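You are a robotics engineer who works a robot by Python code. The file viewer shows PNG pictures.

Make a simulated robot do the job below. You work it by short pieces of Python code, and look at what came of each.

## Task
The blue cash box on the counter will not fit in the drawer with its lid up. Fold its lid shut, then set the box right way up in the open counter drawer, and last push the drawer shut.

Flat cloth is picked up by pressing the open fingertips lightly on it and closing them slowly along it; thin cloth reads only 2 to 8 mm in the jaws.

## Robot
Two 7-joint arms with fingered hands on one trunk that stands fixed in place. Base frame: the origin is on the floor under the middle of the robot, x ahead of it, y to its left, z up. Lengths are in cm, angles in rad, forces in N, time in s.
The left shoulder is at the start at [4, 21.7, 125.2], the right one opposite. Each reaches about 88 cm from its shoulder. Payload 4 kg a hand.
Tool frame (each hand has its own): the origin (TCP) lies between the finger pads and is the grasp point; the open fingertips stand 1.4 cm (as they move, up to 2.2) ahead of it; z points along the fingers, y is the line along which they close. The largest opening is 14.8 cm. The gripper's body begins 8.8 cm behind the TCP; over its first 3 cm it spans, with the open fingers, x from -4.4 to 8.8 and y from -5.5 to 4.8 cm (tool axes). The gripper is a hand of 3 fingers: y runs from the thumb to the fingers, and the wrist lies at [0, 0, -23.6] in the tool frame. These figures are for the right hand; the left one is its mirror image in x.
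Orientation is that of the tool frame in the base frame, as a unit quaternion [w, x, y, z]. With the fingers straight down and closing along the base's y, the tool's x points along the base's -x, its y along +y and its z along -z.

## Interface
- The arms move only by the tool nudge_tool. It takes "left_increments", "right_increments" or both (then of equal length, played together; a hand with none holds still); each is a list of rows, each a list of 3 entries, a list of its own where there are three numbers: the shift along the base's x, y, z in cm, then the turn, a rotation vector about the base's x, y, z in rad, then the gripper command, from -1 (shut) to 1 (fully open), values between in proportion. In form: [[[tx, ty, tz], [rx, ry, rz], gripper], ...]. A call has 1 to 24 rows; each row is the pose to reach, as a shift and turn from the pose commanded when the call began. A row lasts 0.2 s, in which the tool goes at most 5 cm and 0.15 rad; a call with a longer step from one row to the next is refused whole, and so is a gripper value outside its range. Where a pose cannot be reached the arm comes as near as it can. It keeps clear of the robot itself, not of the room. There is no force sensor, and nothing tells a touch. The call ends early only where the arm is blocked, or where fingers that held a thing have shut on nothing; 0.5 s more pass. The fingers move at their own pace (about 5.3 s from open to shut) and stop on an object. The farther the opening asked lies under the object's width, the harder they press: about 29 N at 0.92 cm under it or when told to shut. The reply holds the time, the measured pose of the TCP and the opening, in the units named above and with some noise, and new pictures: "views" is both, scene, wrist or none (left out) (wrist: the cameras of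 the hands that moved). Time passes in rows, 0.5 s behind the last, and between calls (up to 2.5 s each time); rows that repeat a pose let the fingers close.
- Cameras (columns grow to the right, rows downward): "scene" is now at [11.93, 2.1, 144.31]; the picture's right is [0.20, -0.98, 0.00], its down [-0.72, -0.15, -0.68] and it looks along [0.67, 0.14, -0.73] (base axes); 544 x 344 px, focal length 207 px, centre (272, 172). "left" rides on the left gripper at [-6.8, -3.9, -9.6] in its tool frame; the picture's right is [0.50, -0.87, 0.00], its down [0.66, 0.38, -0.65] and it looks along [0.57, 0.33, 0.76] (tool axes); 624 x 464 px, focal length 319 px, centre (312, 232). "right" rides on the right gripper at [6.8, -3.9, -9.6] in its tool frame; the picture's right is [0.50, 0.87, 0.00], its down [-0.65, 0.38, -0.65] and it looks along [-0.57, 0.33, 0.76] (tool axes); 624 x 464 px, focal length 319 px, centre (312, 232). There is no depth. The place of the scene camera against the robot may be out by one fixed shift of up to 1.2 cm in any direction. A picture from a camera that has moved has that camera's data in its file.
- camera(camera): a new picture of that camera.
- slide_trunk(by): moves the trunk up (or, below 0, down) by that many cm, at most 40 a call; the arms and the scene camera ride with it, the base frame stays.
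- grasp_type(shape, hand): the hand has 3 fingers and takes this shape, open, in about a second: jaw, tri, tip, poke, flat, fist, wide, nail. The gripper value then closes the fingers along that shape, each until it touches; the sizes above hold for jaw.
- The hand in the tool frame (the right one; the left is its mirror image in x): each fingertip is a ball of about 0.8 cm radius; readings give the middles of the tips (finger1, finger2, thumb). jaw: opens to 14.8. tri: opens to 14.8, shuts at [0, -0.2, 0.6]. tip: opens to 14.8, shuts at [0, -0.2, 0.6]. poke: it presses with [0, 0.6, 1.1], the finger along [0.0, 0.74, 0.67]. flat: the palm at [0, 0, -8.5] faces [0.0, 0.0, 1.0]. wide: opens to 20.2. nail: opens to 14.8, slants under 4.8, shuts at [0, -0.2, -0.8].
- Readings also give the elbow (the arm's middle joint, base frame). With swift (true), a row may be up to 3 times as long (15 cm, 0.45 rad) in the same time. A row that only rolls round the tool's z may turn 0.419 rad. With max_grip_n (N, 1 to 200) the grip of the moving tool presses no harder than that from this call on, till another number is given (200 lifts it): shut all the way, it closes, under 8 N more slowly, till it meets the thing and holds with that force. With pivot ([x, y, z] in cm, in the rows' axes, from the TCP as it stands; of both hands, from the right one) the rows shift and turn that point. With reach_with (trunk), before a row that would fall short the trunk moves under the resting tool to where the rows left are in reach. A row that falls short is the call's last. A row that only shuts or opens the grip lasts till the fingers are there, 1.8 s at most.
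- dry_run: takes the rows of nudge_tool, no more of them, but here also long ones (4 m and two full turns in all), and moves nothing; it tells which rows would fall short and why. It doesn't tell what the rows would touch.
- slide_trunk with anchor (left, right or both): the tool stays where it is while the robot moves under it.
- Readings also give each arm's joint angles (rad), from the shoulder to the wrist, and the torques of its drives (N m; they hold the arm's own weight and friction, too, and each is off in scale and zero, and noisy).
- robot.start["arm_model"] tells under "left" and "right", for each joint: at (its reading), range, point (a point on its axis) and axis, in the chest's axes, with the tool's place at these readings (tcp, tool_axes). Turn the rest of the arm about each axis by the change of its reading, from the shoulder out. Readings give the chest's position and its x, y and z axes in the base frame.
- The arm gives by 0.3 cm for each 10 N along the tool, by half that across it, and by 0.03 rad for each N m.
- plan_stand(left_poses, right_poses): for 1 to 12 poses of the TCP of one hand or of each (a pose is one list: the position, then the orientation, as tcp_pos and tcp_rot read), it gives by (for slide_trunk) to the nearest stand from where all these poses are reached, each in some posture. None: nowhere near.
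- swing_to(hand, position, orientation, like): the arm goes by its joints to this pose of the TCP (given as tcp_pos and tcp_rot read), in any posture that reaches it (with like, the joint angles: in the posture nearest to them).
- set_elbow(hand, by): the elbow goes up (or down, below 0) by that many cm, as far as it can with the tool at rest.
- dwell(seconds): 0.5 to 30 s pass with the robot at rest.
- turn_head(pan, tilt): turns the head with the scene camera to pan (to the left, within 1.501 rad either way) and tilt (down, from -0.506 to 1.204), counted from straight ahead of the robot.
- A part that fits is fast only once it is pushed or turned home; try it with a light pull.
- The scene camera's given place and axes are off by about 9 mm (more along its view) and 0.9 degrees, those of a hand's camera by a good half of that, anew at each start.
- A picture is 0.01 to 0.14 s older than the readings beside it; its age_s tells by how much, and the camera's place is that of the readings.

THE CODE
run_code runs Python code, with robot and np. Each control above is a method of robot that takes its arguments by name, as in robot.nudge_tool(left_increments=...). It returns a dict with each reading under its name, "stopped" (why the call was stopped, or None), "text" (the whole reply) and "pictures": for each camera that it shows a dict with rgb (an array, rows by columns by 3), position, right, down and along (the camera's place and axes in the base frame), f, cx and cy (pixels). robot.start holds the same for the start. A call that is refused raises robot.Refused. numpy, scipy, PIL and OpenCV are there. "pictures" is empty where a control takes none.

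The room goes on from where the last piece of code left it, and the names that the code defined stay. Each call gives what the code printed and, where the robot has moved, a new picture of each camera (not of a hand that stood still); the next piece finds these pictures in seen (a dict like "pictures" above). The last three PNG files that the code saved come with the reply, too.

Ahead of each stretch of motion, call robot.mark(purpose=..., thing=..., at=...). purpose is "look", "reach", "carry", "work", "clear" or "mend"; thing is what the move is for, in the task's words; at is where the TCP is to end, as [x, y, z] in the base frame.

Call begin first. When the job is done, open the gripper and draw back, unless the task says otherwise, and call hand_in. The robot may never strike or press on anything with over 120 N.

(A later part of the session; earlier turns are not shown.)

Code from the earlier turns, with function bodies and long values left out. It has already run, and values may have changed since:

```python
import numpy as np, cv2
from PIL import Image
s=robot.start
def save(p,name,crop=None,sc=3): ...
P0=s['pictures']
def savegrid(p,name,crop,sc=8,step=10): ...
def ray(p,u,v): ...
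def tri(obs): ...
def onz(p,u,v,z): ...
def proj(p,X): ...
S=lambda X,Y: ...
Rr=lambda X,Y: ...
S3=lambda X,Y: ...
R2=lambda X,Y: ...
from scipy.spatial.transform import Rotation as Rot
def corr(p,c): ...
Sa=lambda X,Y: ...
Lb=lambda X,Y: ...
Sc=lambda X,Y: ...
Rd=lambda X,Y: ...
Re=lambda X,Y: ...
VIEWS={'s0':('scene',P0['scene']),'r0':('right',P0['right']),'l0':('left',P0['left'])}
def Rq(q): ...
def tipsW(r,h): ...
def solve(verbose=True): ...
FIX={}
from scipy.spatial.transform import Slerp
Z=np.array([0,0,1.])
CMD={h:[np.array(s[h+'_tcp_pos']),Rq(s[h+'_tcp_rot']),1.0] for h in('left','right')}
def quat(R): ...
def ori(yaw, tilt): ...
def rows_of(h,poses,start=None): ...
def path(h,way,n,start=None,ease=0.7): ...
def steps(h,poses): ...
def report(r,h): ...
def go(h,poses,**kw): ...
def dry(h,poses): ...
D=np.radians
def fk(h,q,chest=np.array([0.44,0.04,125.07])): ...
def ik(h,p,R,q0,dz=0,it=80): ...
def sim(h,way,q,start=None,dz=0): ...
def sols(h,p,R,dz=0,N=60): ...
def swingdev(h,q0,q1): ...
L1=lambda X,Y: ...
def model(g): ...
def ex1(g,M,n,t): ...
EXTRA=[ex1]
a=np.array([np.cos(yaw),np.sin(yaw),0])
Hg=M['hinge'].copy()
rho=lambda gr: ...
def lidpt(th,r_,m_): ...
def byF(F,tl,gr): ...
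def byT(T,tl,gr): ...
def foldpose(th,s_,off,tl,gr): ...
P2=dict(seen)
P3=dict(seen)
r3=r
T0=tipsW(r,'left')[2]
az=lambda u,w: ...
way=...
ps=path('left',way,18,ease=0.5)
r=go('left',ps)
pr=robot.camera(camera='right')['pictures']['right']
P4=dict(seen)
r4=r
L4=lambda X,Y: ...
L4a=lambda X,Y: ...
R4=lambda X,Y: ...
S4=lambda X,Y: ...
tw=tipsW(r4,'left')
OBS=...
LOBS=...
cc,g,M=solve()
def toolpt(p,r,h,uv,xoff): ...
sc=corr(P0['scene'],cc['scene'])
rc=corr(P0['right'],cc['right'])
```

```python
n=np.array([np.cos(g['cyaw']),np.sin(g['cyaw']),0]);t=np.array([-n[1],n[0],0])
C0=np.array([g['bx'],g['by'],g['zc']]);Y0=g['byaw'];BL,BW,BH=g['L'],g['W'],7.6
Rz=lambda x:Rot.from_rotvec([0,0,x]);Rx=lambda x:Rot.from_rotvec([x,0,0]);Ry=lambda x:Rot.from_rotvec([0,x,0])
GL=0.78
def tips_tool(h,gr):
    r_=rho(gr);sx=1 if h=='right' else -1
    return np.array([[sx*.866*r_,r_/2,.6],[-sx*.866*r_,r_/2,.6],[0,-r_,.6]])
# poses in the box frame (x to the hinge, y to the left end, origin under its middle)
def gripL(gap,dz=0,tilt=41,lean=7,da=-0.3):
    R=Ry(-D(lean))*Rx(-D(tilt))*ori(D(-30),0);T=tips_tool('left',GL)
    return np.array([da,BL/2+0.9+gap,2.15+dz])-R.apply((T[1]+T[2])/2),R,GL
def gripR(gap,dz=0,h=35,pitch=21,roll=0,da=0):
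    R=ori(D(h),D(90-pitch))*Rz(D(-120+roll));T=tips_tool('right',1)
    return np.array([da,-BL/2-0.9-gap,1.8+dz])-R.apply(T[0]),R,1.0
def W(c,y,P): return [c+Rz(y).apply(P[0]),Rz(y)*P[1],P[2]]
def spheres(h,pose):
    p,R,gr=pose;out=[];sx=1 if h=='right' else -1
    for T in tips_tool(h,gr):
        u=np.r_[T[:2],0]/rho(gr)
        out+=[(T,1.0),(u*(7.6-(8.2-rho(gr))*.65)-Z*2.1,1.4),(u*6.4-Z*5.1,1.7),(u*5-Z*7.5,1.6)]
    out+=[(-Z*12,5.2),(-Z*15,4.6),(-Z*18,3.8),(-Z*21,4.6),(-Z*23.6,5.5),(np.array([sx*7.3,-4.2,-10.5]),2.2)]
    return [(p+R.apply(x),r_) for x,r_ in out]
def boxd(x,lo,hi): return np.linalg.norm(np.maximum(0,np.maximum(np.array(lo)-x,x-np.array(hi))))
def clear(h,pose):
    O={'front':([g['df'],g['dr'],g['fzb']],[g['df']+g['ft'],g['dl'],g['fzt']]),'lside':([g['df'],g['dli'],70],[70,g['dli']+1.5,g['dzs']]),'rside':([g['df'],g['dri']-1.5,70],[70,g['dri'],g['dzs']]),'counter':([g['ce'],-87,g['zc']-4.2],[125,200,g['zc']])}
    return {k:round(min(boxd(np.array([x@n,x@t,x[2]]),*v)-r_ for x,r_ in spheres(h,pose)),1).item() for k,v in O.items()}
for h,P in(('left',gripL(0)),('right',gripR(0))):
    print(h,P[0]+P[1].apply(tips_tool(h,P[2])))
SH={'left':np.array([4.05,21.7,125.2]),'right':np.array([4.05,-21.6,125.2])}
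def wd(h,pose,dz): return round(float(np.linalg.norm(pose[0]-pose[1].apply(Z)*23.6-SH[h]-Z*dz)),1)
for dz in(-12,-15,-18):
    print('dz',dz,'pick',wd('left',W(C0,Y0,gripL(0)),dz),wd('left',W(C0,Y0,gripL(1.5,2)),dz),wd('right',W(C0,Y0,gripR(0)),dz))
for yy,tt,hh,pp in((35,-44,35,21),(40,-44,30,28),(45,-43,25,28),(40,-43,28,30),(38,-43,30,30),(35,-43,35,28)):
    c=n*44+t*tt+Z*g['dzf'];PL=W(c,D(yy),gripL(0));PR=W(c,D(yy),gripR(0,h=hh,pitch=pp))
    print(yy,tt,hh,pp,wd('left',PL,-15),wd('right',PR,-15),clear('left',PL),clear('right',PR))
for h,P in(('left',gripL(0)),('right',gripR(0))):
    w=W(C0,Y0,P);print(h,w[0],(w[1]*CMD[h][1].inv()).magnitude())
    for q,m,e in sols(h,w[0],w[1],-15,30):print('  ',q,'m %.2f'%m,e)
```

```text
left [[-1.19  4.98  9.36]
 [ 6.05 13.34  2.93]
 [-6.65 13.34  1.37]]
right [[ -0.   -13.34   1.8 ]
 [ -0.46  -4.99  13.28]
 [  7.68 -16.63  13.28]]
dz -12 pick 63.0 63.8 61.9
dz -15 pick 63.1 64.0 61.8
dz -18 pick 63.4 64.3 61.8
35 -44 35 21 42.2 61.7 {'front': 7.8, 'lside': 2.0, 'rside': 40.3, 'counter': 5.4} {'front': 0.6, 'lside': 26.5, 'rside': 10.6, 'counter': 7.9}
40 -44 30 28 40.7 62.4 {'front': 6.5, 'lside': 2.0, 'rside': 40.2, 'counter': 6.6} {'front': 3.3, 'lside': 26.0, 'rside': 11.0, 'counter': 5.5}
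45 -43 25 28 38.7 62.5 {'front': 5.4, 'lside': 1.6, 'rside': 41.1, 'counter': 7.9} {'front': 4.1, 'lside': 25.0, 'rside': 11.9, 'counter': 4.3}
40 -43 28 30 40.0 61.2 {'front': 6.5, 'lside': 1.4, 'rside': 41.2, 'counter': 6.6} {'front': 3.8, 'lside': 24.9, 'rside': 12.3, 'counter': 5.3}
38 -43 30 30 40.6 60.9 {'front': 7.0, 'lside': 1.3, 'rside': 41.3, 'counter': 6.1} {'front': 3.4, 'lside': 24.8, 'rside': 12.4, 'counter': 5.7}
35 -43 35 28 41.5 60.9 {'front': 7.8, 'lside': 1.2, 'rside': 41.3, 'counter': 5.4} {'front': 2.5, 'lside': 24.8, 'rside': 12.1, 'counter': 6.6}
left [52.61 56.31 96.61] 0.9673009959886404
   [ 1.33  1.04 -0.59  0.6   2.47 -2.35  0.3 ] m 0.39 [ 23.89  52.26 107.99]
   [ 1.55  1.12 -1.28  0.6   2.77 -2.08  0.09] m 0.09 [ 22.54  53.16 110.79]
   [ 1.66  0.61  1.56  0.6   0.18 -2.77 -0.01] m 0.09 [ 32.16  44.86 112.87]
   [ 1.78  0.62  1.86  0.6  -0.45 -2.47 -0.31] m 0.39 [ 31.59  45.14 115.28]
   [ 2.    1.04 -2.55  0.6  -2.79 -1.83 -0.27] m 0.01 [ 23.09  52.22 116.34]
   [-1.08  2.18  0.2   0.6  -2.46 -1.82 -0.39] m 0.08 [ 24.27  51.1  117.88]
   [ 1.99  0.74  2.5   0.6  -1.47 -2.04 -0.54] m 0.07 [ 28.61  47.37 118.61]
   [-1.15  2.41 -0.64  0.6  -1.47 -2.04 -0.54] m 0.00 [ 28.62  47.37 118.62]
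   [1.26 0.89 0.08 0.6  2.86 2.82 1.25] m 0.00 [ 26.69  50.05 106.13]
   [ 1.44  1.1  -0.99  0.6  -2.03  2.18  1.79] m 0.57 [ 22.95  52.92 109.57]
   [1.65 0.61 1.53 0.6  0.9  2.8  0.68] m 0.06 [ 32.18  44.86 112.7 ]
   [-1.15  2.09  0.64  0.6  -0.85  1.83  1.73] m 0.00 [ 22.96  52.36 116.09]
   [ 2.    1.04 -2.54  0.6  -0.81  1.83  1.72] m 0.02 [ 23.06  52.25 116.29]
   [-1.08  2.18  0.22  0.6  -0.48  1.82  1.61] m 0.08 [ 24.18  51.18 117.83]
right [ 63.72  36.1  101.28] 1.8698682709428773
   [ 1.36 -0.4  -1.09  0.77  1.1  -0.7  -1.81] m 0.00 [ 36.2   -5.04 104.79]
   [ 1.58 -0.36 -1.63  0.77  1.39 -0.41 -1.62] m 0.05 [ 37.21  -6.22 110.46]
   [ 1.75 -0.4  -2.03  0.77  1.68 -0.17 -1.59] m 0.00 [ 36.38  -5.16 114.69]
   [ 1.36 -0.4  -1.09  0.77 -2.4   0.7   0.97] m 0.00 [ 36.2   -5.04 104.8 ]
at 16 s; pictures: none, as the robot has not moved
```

```python
def bestj2(pose,dz):
    wv=pose[0]-pose[1].apply(Z)*23.6-SH['right']-Z*dz;d=np.linalg.norm(wv)
    if d>64.5:return -9
    al=np.arccos((36.65**2+d*d-27.94**2)/(2*36.65*d));return -(np.arcsin(wv[1]/d)-al)
ref=bestj2(W(C0,Y0,gripR(0)),-15);print(ref)
for pp in(5,10,15,21,26):
    print(pp,[(hh,round(bestj2(W(C0,Y0,gripR(-.7,h=hh,pitch=pp)),-15)-ref+0.045,2).item(),wd('right',W(C0,Y0,gripR(0,h=hh,pitch=pp)),-15)) for hh in(25,30,35,40,45,50)])
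PL=W(C0,Y0,gripL(1.2,1));PR=W(C0,Y0,gripR(-.7,h=35,pitch=12))
c=n*44+t*-43.5+Z*g['dzf'];PL2=W(c,D(40),gripL(0));PR2=W(c,D(40),gripR(0,h=28,pitch=28))
f=lambda P:list(map(float,P[0]))+quat(P[1])
print(robot.plan_stand(left_poses=[f(PL),f(PL2)],right_poses=[f(PR),f(PR2)])['text'])
for uvS,uvR in(((250,282),(570,33)),((222,284),(570,33))):
    print(tri([(sc,*uvS),(rc,*uvR)]))
```

```text
-0.42890617636924194
5 [(25, 0.13, 57.7), (30, 0.15, 58.0), (35, 0.17, 58.6), (40, 0.18, 59.4), (45, 0.17, 60.4), (50, 0.15, 61.6)]
10 [(25, 0.1, 58.5), (30, 0.12, 58.8), (35, 0.14, 59.3), (40, 0.14, 60.1), (45, 0.14, 61.0), (50, 0.11, 62.1)]
15 [(25, 0.06, 59.6), (30, 0.08, 59.8), (35, 0.1, 60.3), (40, 0.1, 61.0), (45, 0.09, 61.9), (50, 0.05, 62.9)]
21 [(25, -0.0, 61.1), (30, 0.02, 61.3), (35, 0.02, 61.8), (40, 0.02, 62.4), (45, -0.0, 63.2), (50, -0.07, 64.2)]
26 [(25, -0.08, 62.6), (30, -0.06, 62.8), (35, -0.06, 63.2), (40, -0.09, 63.8), (45, -8.53, 64.5), (50, -8.53, 65.4)]
by: None
(array([ 19.66,   8.21, 117.59]), [0.73, 0.73])
(array([ 19.16,  12.14, 112.79]), [0.09, 0.09])
at 16 s; pictures: scene
```

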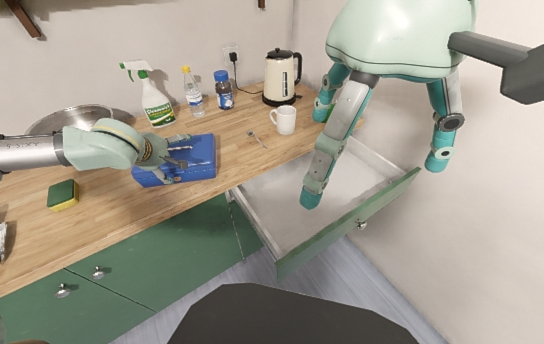

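```python
def ps_(h,*Ps): return robot.plan_stand(**{h+'_poses':[f(P) for P in Ps]})['by']
print('PL',ps_('left',PL),'PL2',ps_('left',PL2),'PR',ps_('right',PR),'PR2',ps_('right',PR2))
for gap,tl in((0,41),(0,38),(0,35),(0,30),(0,20),(0,10)):
    P=W(C0,Y0,gripL(gap,tilt=tl));print('L',gap,tl,wd('left',P,-10),ps_('left',P))
for hh,pp in((35,5),(35,10),(35,15),(40,10),(35,21)):
    P=W(C0,Y0,gripR(-.7,h=hh,pitch=pp));print('R',hh,pp,wd('right',P,-18),ps_('right',P))
```

```text
PL None PL2 0.0 PR -20.0 PR2 -30.0
L 0 41 63.0 None
L 0 38 62.4 None
L 0 35 61.9 None
L 0 30 60.9 -10.0
L 0 20 59.3 0.0
L 0 10 57.9 0.0
R 35 5 58.5 -20.0
R 35 10 59.4 -20.0
R 35 15 60.5 -10.0
R 40 10 60.1 -20.0
R 35 21 62.0 None
at 16 s; pictures: scene
```

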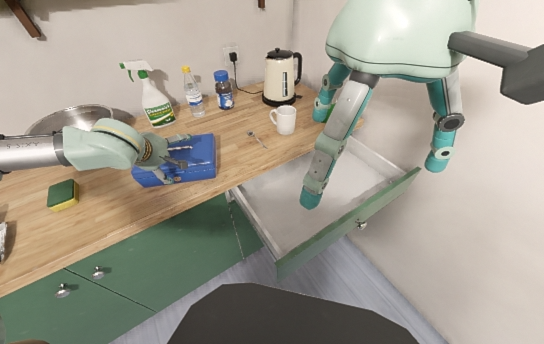

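```python
for gap,tl in((0,35),(0,38),(0,41),(1.2,41),(2.5,41)):
    P=W(C0+Z*11,Y0,gripL(gap,tilt=tl));print(gap,tl,wd('left',P,0),robot.dry_run(left_increments=rows_of('left',path('left',[P],10)))['text'].split('\n')[0])
```

```text
0 35 61.9 every row is in reach
0 38 62.4 every row is in reach
0 41 63.0 every row is in reach
1.2 41 63.6 every row is in reach
2.5 41 64.2 every row is in reach
at 16 s; pictures: scene
```

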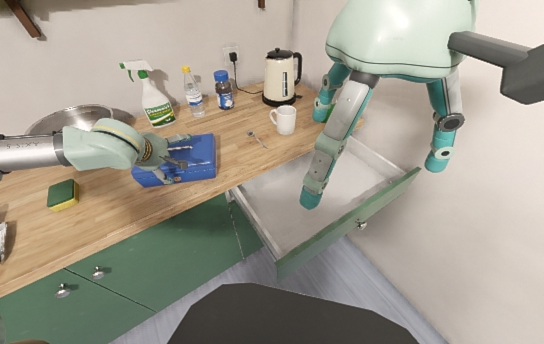

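```python
robot.mark(purpose='reach',thing='blue cash box',at=W(C0,Y0,gripR(0,h=40,pitch=15))[0].tolist())
r=robot.slide_trunk(by=-15,anchor='left')
print(r['text'])
```

```text
clock: 19.2
left_tcp_pos: [50.73, 43.8, 103.64]
left_tcp_rot: [0.213, 0.515, 0.768, 0.315]
left_gripper_width: 14.79
left_shape: jaw
left_fingertips: [[-7.08, 4.13, 0.63], [7.05, 4.09, 0.6], [-0.05, -8.23, 0.6]]
left_joint angles: [2.225, 1.299, -1.958, 2.168, 1.621, -1.7, 1.777]
left_joint torques: [7.61, -6.52, 7.27, -0.84, -0.59, 0.18, -0.02]
left_elbow: [14.53, 56.08, 116.77]
right_tcp_pos: [31.25, -1.76, 114.3]
right_tcp_rot: [-0.003, 0.001, 1.0, -0.001]
right_gripper_width: 14.78
right_shape: jaw
right_fingertips: [[7.16, 4.16, 0.57], [-7.08, 4.1, 0.61], [0.02, -8.22, 0.57]]
right_joint angles: [2.117, 0.262, -1.241, 1.874, -1.731, 2.278, 2.532]
right_joint torques: [13.47, 2.19, 6.71, -3.07, 0.04, -0.13, 0.28]
right_elbow: [34.16, -28.55, 129.74]
trunk travel left (down, up): [-27.1, 23.4]
chest position: [0.5, 0.12, 110.16]
chest axes: [[1.0, 0.0, -0.0036], [0.0, 1.0, -0.0017], [0.0036, 0.0017, 1.0]]
head pan, tilt: [0.201, 0.82]
at 19 s; pictures: scene, right
```

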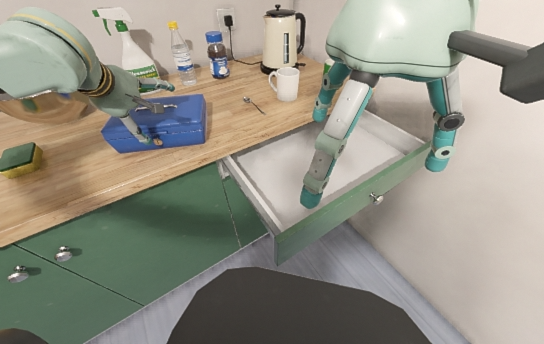

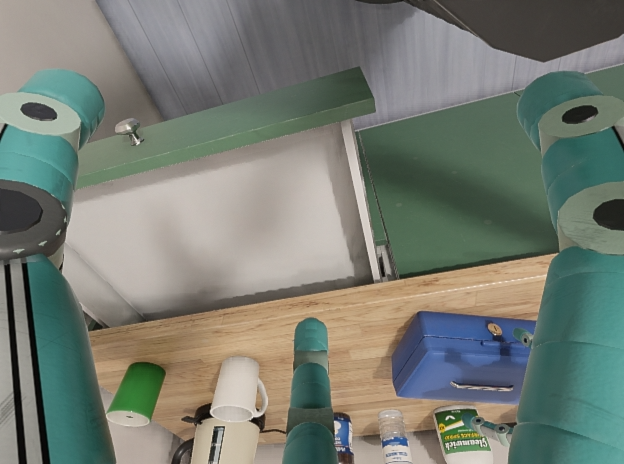

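```python
P5=dict(seen);r5=r
CMD['right']=[np.array(r['right_tcp_pos']),Rq(r['right_tcp_rot']),1.0]
savegrid(P5['scene'],'a.png',(205,90,445,280),6)
savegrid(P5['right'],'b.png',(50,100,250,345),5)
savegrid(P5['right'],'c.png',(310,55,540,345),5)
```

```text
at 19 s; pictures: a.png, b.png, c.png
```

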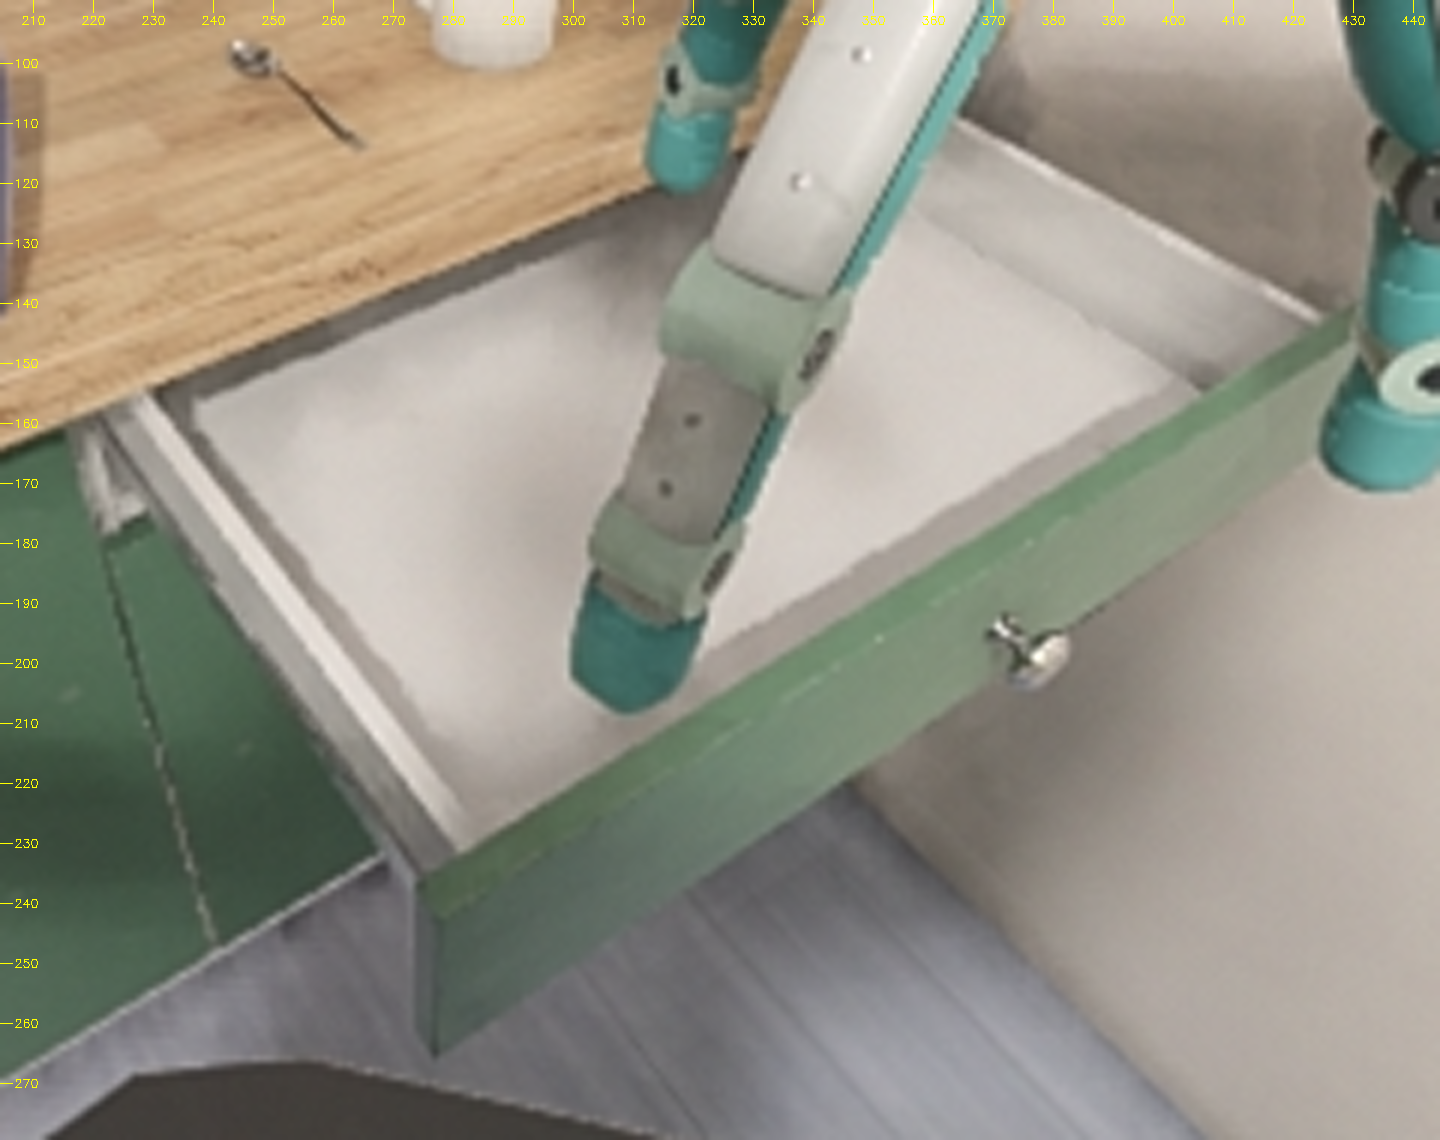

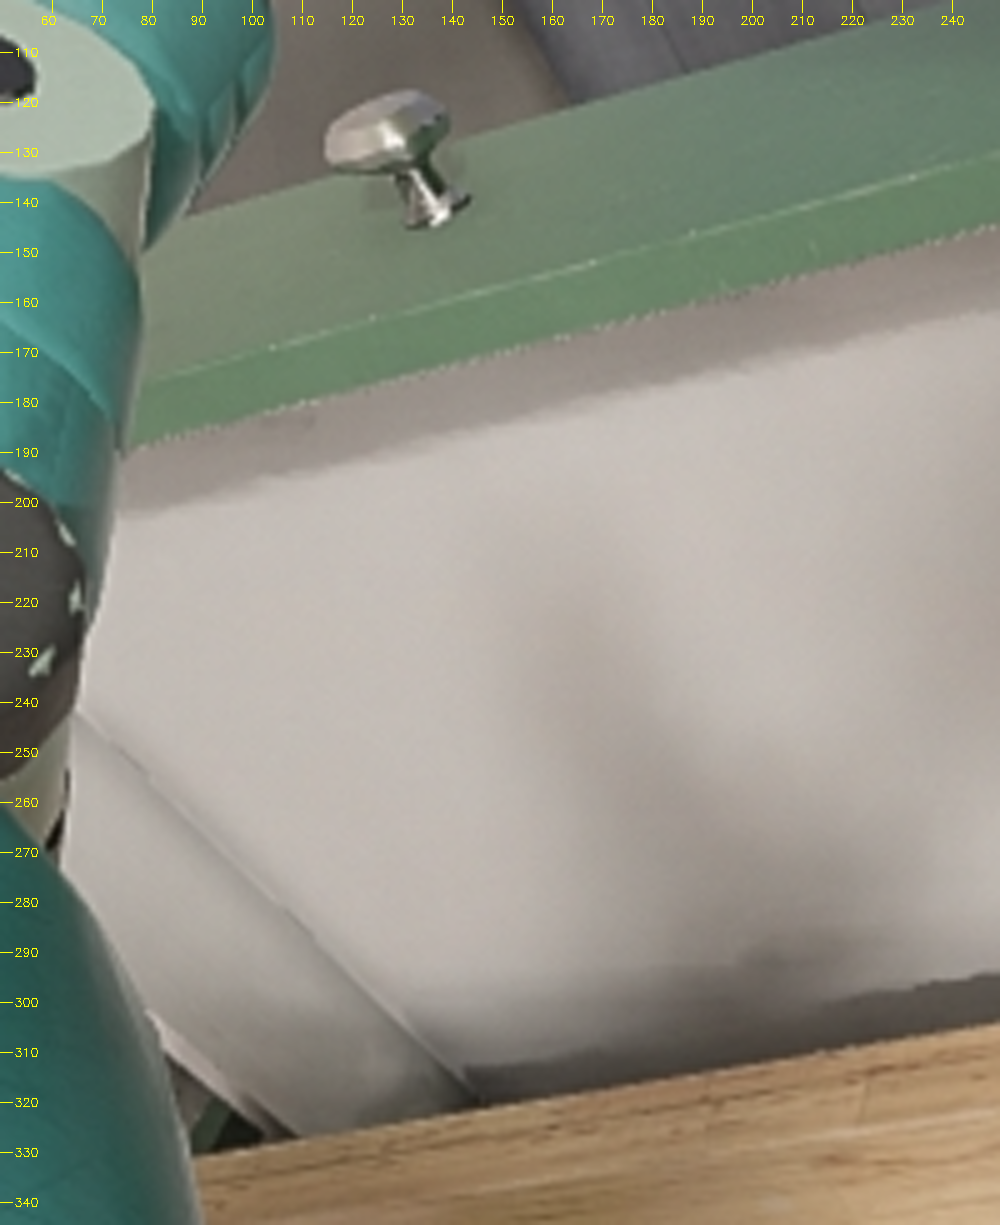

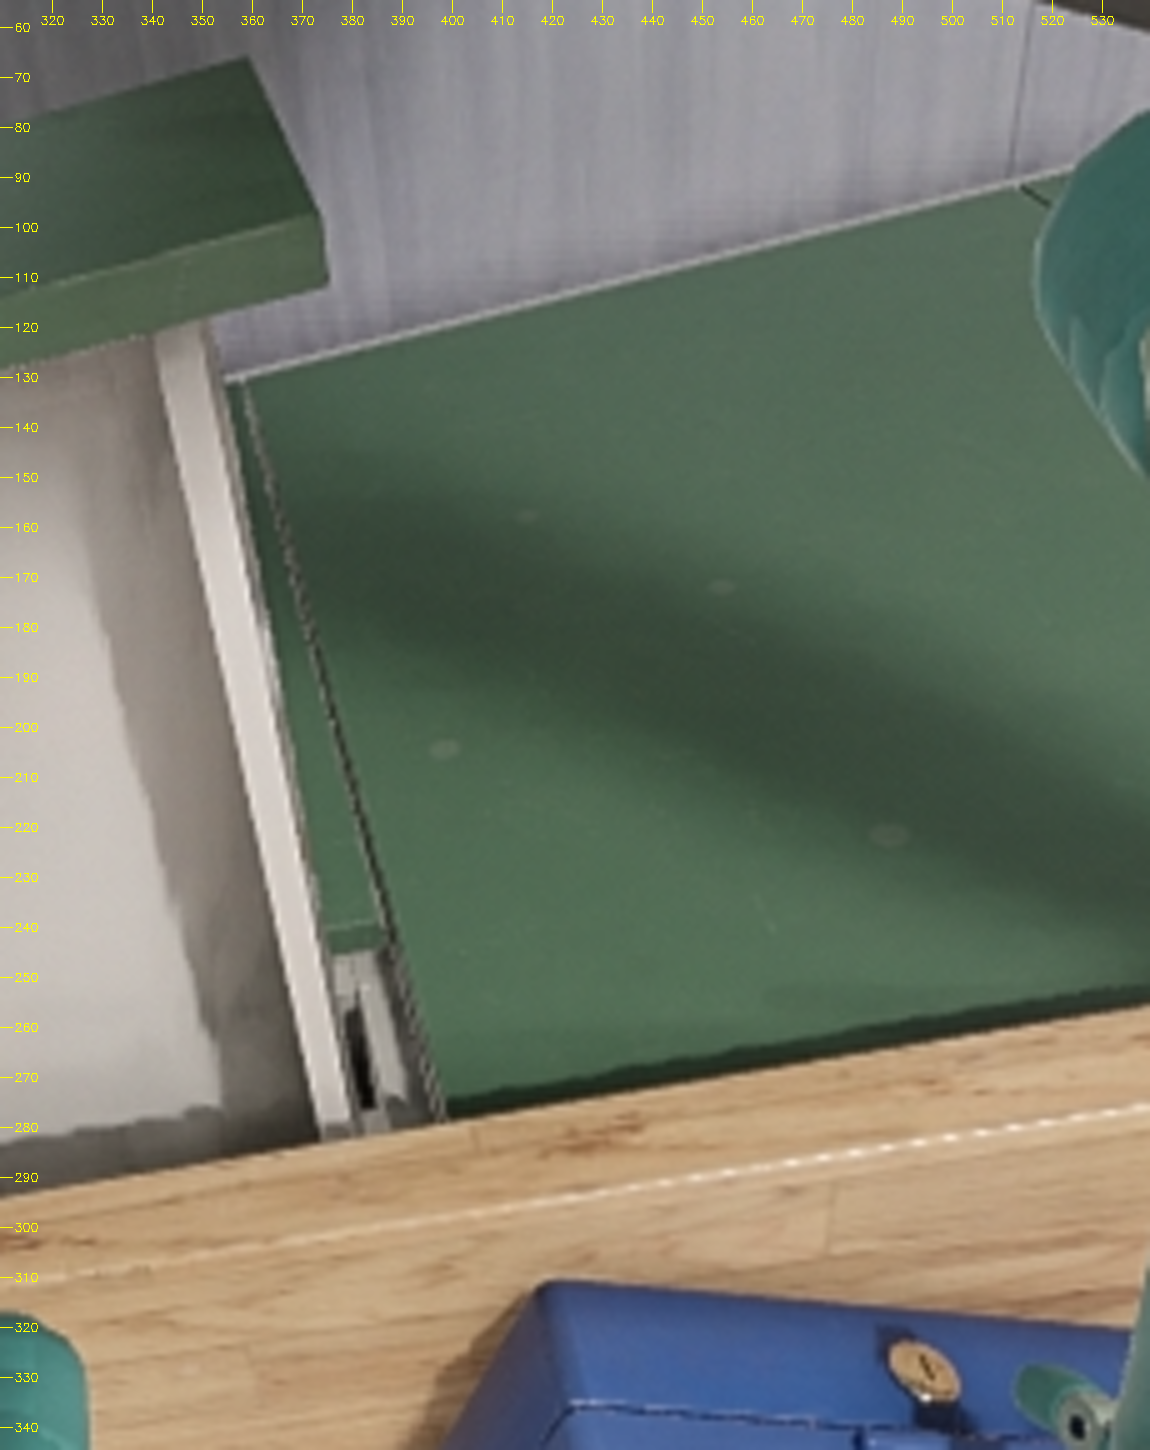

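```python
VIEWS.update(s5=('scene',P5['scene']),r5=('right',P5['right']))
S5=lambda X,Y:(205+X/6,90+Y/6);R5b=lambda X,Y:(50+X/5,100+Y/5);R5c=lambda X,Y:(310+X/5,55+Y/5)
OBS+=[('knob','s5',S5(1040,660),.6),('knob','r5',R5b(388,132),.7),('knobbase','s5',S5(1000,628),.9),('knobbase','r5',R5b(437,212),.9),
('fTLo','s5',S5(438,920),.7),('fTLi','s5',S5(416,881),.7),('fBLo','s5',S5(436,1057),.6),('fTLo','r5',R5c(321,210),.6),('fTLi','r5',R5c(329,284),.6),('fBLo','r5',R5c(247,56),.6),
('gap1','r5',R5c(1019,186),.6),('gap2','r5',R5c(244,381),.7),('gap2','s5',S5(217,946),.7),('lock','r5',R5c(924,1369),.6),('spoonend','s5',S5(367,150),.8),('th_4','r5',R5c(1040,1388),1.2),
('spE','r0',Re(857,787),.5),('spE','r5',R5c(888,835),.5),('spF','r0',Re(732,602),.5),('spF','r5',R5c(722,587),.5),('spG','r0',Re(487,737),.5),('spG','r5',R5c(445,748),.5),('spG','s5',S5(68,694),.5),('spG','s0',Sc(81,691),.6)]
LOBS=[o for o in LOBS if not(o[0]=='ftopI' and o[1]=='r0')]
LOBS+=[('cedge','r5',R5c(1130,1108),.5),('cedge','r5',R5c(60,1277),.6),('cedgeB','r5',R5c(1140,1005),.5),('cedgeB','r5',R5c(10,1197),.5),('cedgeB','r5',R5b(210,1155),.5),('cedgeB','s5',S5(10,453),.5),('cedgeB','s5',S5(640,188),.5),
('RtopI','s5',S5(960,124),.7),('RtopI','s5',S5(1305,332),.7),('RtopI','r5',R5b(298,1137),.7),('Rbot','s5',S5(915,208),.7),('Rbot','s5',S5(1205,392),.6),('Rbot','r5',R5b(78,712),.5),('Rbot','r5',R5b(484,1100),.6),
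('LtopI','s5',S5(147,392),.6),('LtopI','s5',S5(465,808),.7),('LtopI','r5',R5c(155,350),.6),('LtopI','r5',R5c(318,1120),.6),
('ftopI','r5',R5b(140,449),.6),('ftopI','r5',R5b(990,229),.6),('ftopO','r5',R5b(272,347),.5),('ftopO','r5',R5b(912,177),.5),('ftopO','s5',S5(1030,541),.6),('ftopI','s5',S5(1340,312),.7),('fbotO','r5',R5b(200,214),.6),('fbotO','s5',S5(1100,610),.7),
('eF','r5',R5c(590,1407),.5),('eF','r5',R5c(850,1427),.5),('bF','r5',R5c(600,1282),.5),('bF','r5',R5c(1120,1329),.5),('bR','r5',R5c(520,1308),.6),('bR','r5',R5c(445,1440),.6)]
EXTRA.append(lambda g,M,n,t:[(M[k]@n-g['door'])/.15 for k in('spE','spF','spG')])
G0=dict(g);cc,g,M=solve(False)
print({k:round(float(v),2) for k,v in g.items()},M['knob'])
n=np.array([np.cos(g['cyaw']),np.sin(g['cyaw']),0]);t=np.array([-n[1],n[0],0])
C0=np.array([g['bx'],g['by'],g['zc']]);Y0=g['byaw'];BL,BW,BH=g['L'],g['W'],7.7
def boxclear(h,pose,c=None,y=None):
    c=C0 if c is None else c;y=Y0 if y is None else y
    return round(min(boxd(Rz(-y).apply(x-c),[-BW/2-.3,-BL/2,0],[BW/2,BL/2,BH])-r_ for x,r_ in spheres(h,pose)),1).item()
preL=W(C0,Y0,gripL(1.5,0.8,tilt=40));preR=W(C0,Y0,gripR(1.8,0.8,h=40,pitch=15))
sl=Slerp([0,1],Rot.concatenate([CMD['left'][1],preL[1]]))
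midL=[C0+Rz(Y0).apply([-3,10.5,10.5]),sl(0.65),0.85]
psL=path('left',[midL,preL],22)
sr=Slerp([0,1],Rot.concatenate([CMD['right'][1],preR[1]]))
midR=[np.array([56,22,106.]),sr(0.75),1]
psR=path('right',[midR,preR],22)
print(steps('left',psL),steps('right',psR));print([boxclear('left',p) for p in psL]);print([boxclear('right',p) for p in psR]);print([clear('right',p)['counter'] for p in psR])
print([wd('left',p,-15) for p in psL])
print(robot.dry_run(left_increments=rows_of('left',psL),right_increments=rows_of('right',psR))['text'])
sim('left',[midL,preL],r['left_joint angles'],dz=-15);sim('right',[midR,preR],r['right_joint angles'],dz=-15)
```

```text
{'bx': 57.37, 'by': 46.52, 'byaw': 0.39, 'zc': 91.47, 'L': 24.88, 'W': 16.62, 'H': 4.62, 'Wl': 17.0, 'ang': 1.84, 'cyaw': 0.79, 'ce': 57.5, 'ct': 4.12, 'df': 26.61, 'ft': 1.7, 'dl': -17.7, 'dr': -84.47, 'fzt': 86.95, 'fzb': 73.0, 'dzs': 83.77, 'dzf': 76.2, 'dli': -21.93, 'dri': -80.25, 'door': 61.74, 'wall': -89.94, 'ho': 0.24, 'hz': 0.22} [ 53.18 -19.04  79.82]
(np.float64(1.045342499127826), 0.0586656981802302) (np.float64(3.0821587152425356), 0.12151783927447392)
[2.8, 2.6, 2.4, 2.2, 1.9, 1.6, 1.3, 1.0, 0.7, 0.4, 0.1, -0.1, -0.4, -0.6, -0.5, 0.0, 0.4, 0.7, 1.0, 1.2, 1.3, 1.3]
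[34.8, 33.8, 32.7, 31.3, 29.7, 28.0, 26.1, 24.1, 22.1, 20.1, 18.0, 16.1, 14.3, 12.6, 10.9, 8.5, 6.6, 5.3, 4.1, 3.1, 2.3, 1.7]
[34.8, 34.0, 33.0, 31.8, 30.6, 29.2, 27.8, 26.4, 24.9, 23.6, 22.1, 18.8, 15.5, 12.3, 9.2, 6.6, 4.7, 3.8, 3.0, 2.4, 1.9, 1.6]
[36.8, 37.4, 38.1, 39.1, 40.2, 41.5, 43.0, 44.6, 46.3, 48.1, 49.9, 51.7, 53.4, 55.0, 56.5, 58.0, 59.4, 60.6, 61.7, 62.6, 63.3, 63.7]
every row is in reach
left fingertips at the last pose, as now bent (base frame): [[54.0, 51.4, 102.0], [57.9, 63.2, 95.0], [44.8, 57.8, 93.3]]
right fingertips at the last pose, as now bent (base frame): [[63.1, 32.5, 94.2], [58.2, 38.5, 106.1], [70.8, 32.0, 106.1]]
[ 50.6   55.08 101.97] q [ 2.13  1.41 -1.9   1.35  2.41 -1.53  0.38] e 0.000 elb [ 11.82  57.14 114.05]
[52.06 57.73 97.23] q [ 1.65  1.09 -1.45  0.49  2.86 -2.12  0.04] e 0.000 elb [ 23.34  52.62 112.16]
[ 56.  22. 106.] q [ 1.69  0.05 -1.46  1.64 -2.54  1.14  1.96] e 0.000 elb [ 40.36 -20.72 114.85]
[ 63.85  33.88 102.14] q [ 1.54 -0.24 -1.59  0.89 -1.84  0.28  1.16] e 0.000 elb [ 38.77 -10.15 108.98]
at 19 s; pictures: scene
```

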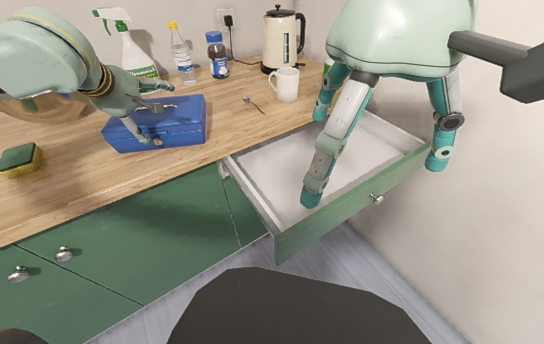

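```python
midL=[C0+Rz(Y0).apply([-3.8,12,12.8]),sl(0.65),0.85]
psL=path('left',[midL,preL],22)
cl=[boxclear('left',p) for p in psL];print(cl,max(wd('left',p,-15) for p in psL))
def dry2(L,R_):
    tx=robot.dry_run(left_increments=rows_of('left',L),right_increments=rows_of('right',R_))['text'];print(tx);return tx.startswith('every row')
def go2(L,R_,**kw):
    r=robot.nudge_tool(left_increments=rows_of('left',L),right_increments=rows_of('right',R_),**kw)
    CMD['left']=list(L[-1]);CMD['right']=list(R_[-1]);report(r,'left');report(r,'right')
    if r['stopped']:print(r['text'])
    return r
if min(cl)>1.0 and dry2(psL,psR):
    robot.mark(purpose='reach',thing='blue cash box',at=preL[0].tolist())
    r=go2(psL,psR)
```

```text
[2.8, 2.8, 2.7, 2.5, 2.4, 2.2, 1.9, 1.6, 1.4, 1.1, 0.8, 0.7, 0.7, 0.9, 0.9, 1.1, 1.2, 1.4, 1.4, 1.4, 1.4, 1.3] 63.7
at 19 s; pictures: none, as the robot has not moved
```

```python
midL=[C0+Rz(Y0).apply([-4.8,12,13.2]),sl(0.65),0.85]
psL=path('left',[midL,preL],22)
cl=[boxclear('left',p) for p in psL];print(cl,max(wd('left',p,-15) for p in psL))
if min(cl)>1.0 and dry2(psL,psR):
    robot.mark(purpose='reach',thing='blue cash box',at=preL[0].tolist())
    r=go2(psL,psR)
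```

```text
[2.9, 3.0, 3.0, 3.0, 2.9, 2.9, 2.7, 2.5, 2.3, 2.1, 1.9, 1.8, 1.7, 1.8, 1.6, 1.4, 1.4, 1.4, 1.5, 1.5, 1.4, 1.3] 63.7
every row is in reach
left fingertips at the last pose, as now bent (base frame): [[54.0, 51.4, 102.0], [57.9, 63.2, 95.0], [44.8, 57.8, 93.3]]
right fingertips at the last pose, as now bent (base frame): [[63.1, 32.5, 94.2], [58.2, 38.5, 106.1], [70.8, 32.0, 106.1]]
stopped None clock 25.0 chest [0.49, 0.34, 110.16]
left tcp [51.97, 57.78, 97.22] cmd [52.06 57.73 97.23] rot err [-0.002, 0.001, -0.002] w 13.22
 tips [[-6.5, 3.67, 0.5], [6.43, 3.67, 0.59], [-0.05, -7.42, 0.59]] 
 q [1.676, 1.147, -1.496, 0.606, 2.864, -2.063, 0.058] 
 tau [10.49, -0.39, 5.25, 1.32, 0.47, 0.57, -0.02] elbow [21.68, 53.72, 112.52]
stopped None clock 25.0 chest [0.49, 0.34, 110.16]
right tcp [64.16, 33.91, 102.1] cmd [ 63.85  33.88 102.14] rot err [0.003, -0.001, 0.009] w 14.78
 tips [[7.16, 4.16, 0.57], [-7.08, 4.1, 0.61], [0.02, -8.22, 0.57]] 
 q [1.531, -0.222, -1.564, 0.916, -1.854, 0.284, 1.152] 
 tau [19.98, 0.03, 7.16, 0.21, 0.02, -0.82, 0.26] elbow [39.11, -10.74, 108.82]
at 25 s; pictures: scene, right, left
```

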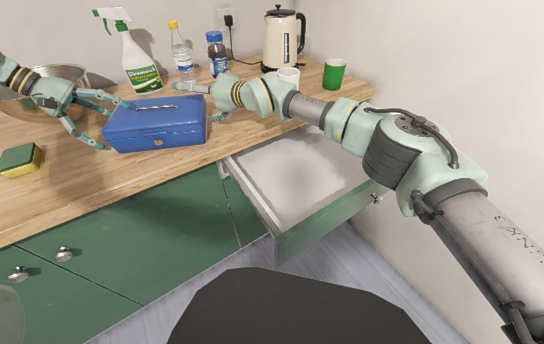

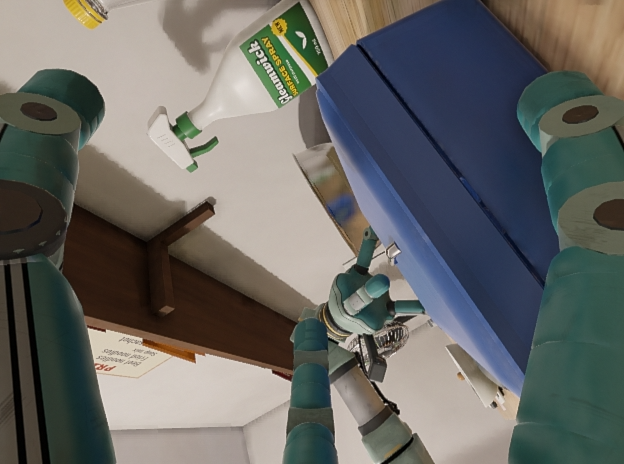

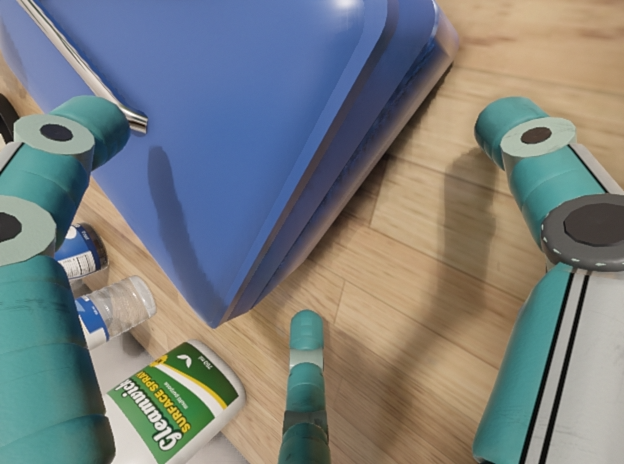

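```python
P6=dict(seen);r6=r
def overlay(p,cam,name,c,y,r=None,scl=2.5,drawer=False,crop=None,df=None):
    q=corr(p,cc[cam]);x0,y0,x1,y1=crop or (0,0,p['rgb'].shape[1],p['rgb'].shape[0])
    im=cv2.resize(np.ascontiguousarray(p['rgb'][y0:y1,x0:x1]),None,fx=scl,fy=scl,interpolation=cv2.INTER_CUBIC)
    px=lambda X:tuple(int(v) for v in np.clip((proj(q,X)-[x0,y0])*scl,-9999,9999))
    ok=lambda X:(X-q['position'])@q['along']>1.5
    def seg(A,B,col):
        for u in np.linspace(0,1,40):
            X=A+(B-A)*u
            if ok(X):cv2.circle(im,px(X),1,col,-1)
    K=[np.array([sx*BW/2,sy*BL/2,0]) for sx,sy in((-1,-1),(-1,1),(1,1),(1,-1))]
    if c is not None:
      for i in range(4):
        A=c+Rz(y).apply(K[i]);B=c+Rz(y).apply(K[(i+1)%4])
        for hz,col in((0,(255,0,0)),(g['H'],(255,255,0)),(BH,(0,255,0))):seg(A+Z*hz,B+Z*hz,col)
    if drawer:
        C=lambda u,v,w:n*u+t*v+Z*w;d0=df or g['df']
        for u in(d0,d0+g['ft']):seg(C(u,g['dl'],g['fzt']),C(u,g['dr'],g['fzt']),(255,0,255))
        seg(C(d0,g['dl'],g['fzb']),C(d0,g['dr'],g['fzb']),(255,0,255));seg(C(d0,g['dl'],g['fzb']),C(d0,g['dl'],g['fzt']),(255,0,255))
        for v in(g['dli'],g['dri']):
            for w in(g['dzs'],g['dzf']):seg(C(d0+g['ft'],v,w),C(64,v,w),(0,255,255))
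        seg(C(g['ce'],0,g['zc']),C(g['ce'],-86,g['zc']),(255,0,255))
    if r:
        for h in('left','right'):
            for X in tipsW(r,h):
                if ok(X):cv2.circle(im,px(X),int(.8*q['f']/((X-q['position'])@q['along'])*scl),(255,0,255),1)
    Image.fromarray(im).save(name)
overlay(P6['left'],'left','a.png',C0,Y0,r);overlay(P6['right'],'right','b.png',C0,Y0,r);overlay(P6['scene'],'scene','c.png',C0,Y0,r,6,crop=(40,60,280,180))
for h in('left','right'):print(h,Rz(-Y0).apply(tipsW(r,h)-C0))
```

```text
left [[-1.33  6.44 10.14]
 [ 5.99 14.93  3.69]
 [-6.77 14.91  2.18]]
right [[  0.27 -15.24   2.48]
 [ -1.88  -7.79  14.43]
 [  7.33 -18.62  14.44]]
at 25 s; pictures: a.png, b.png, c.png
```

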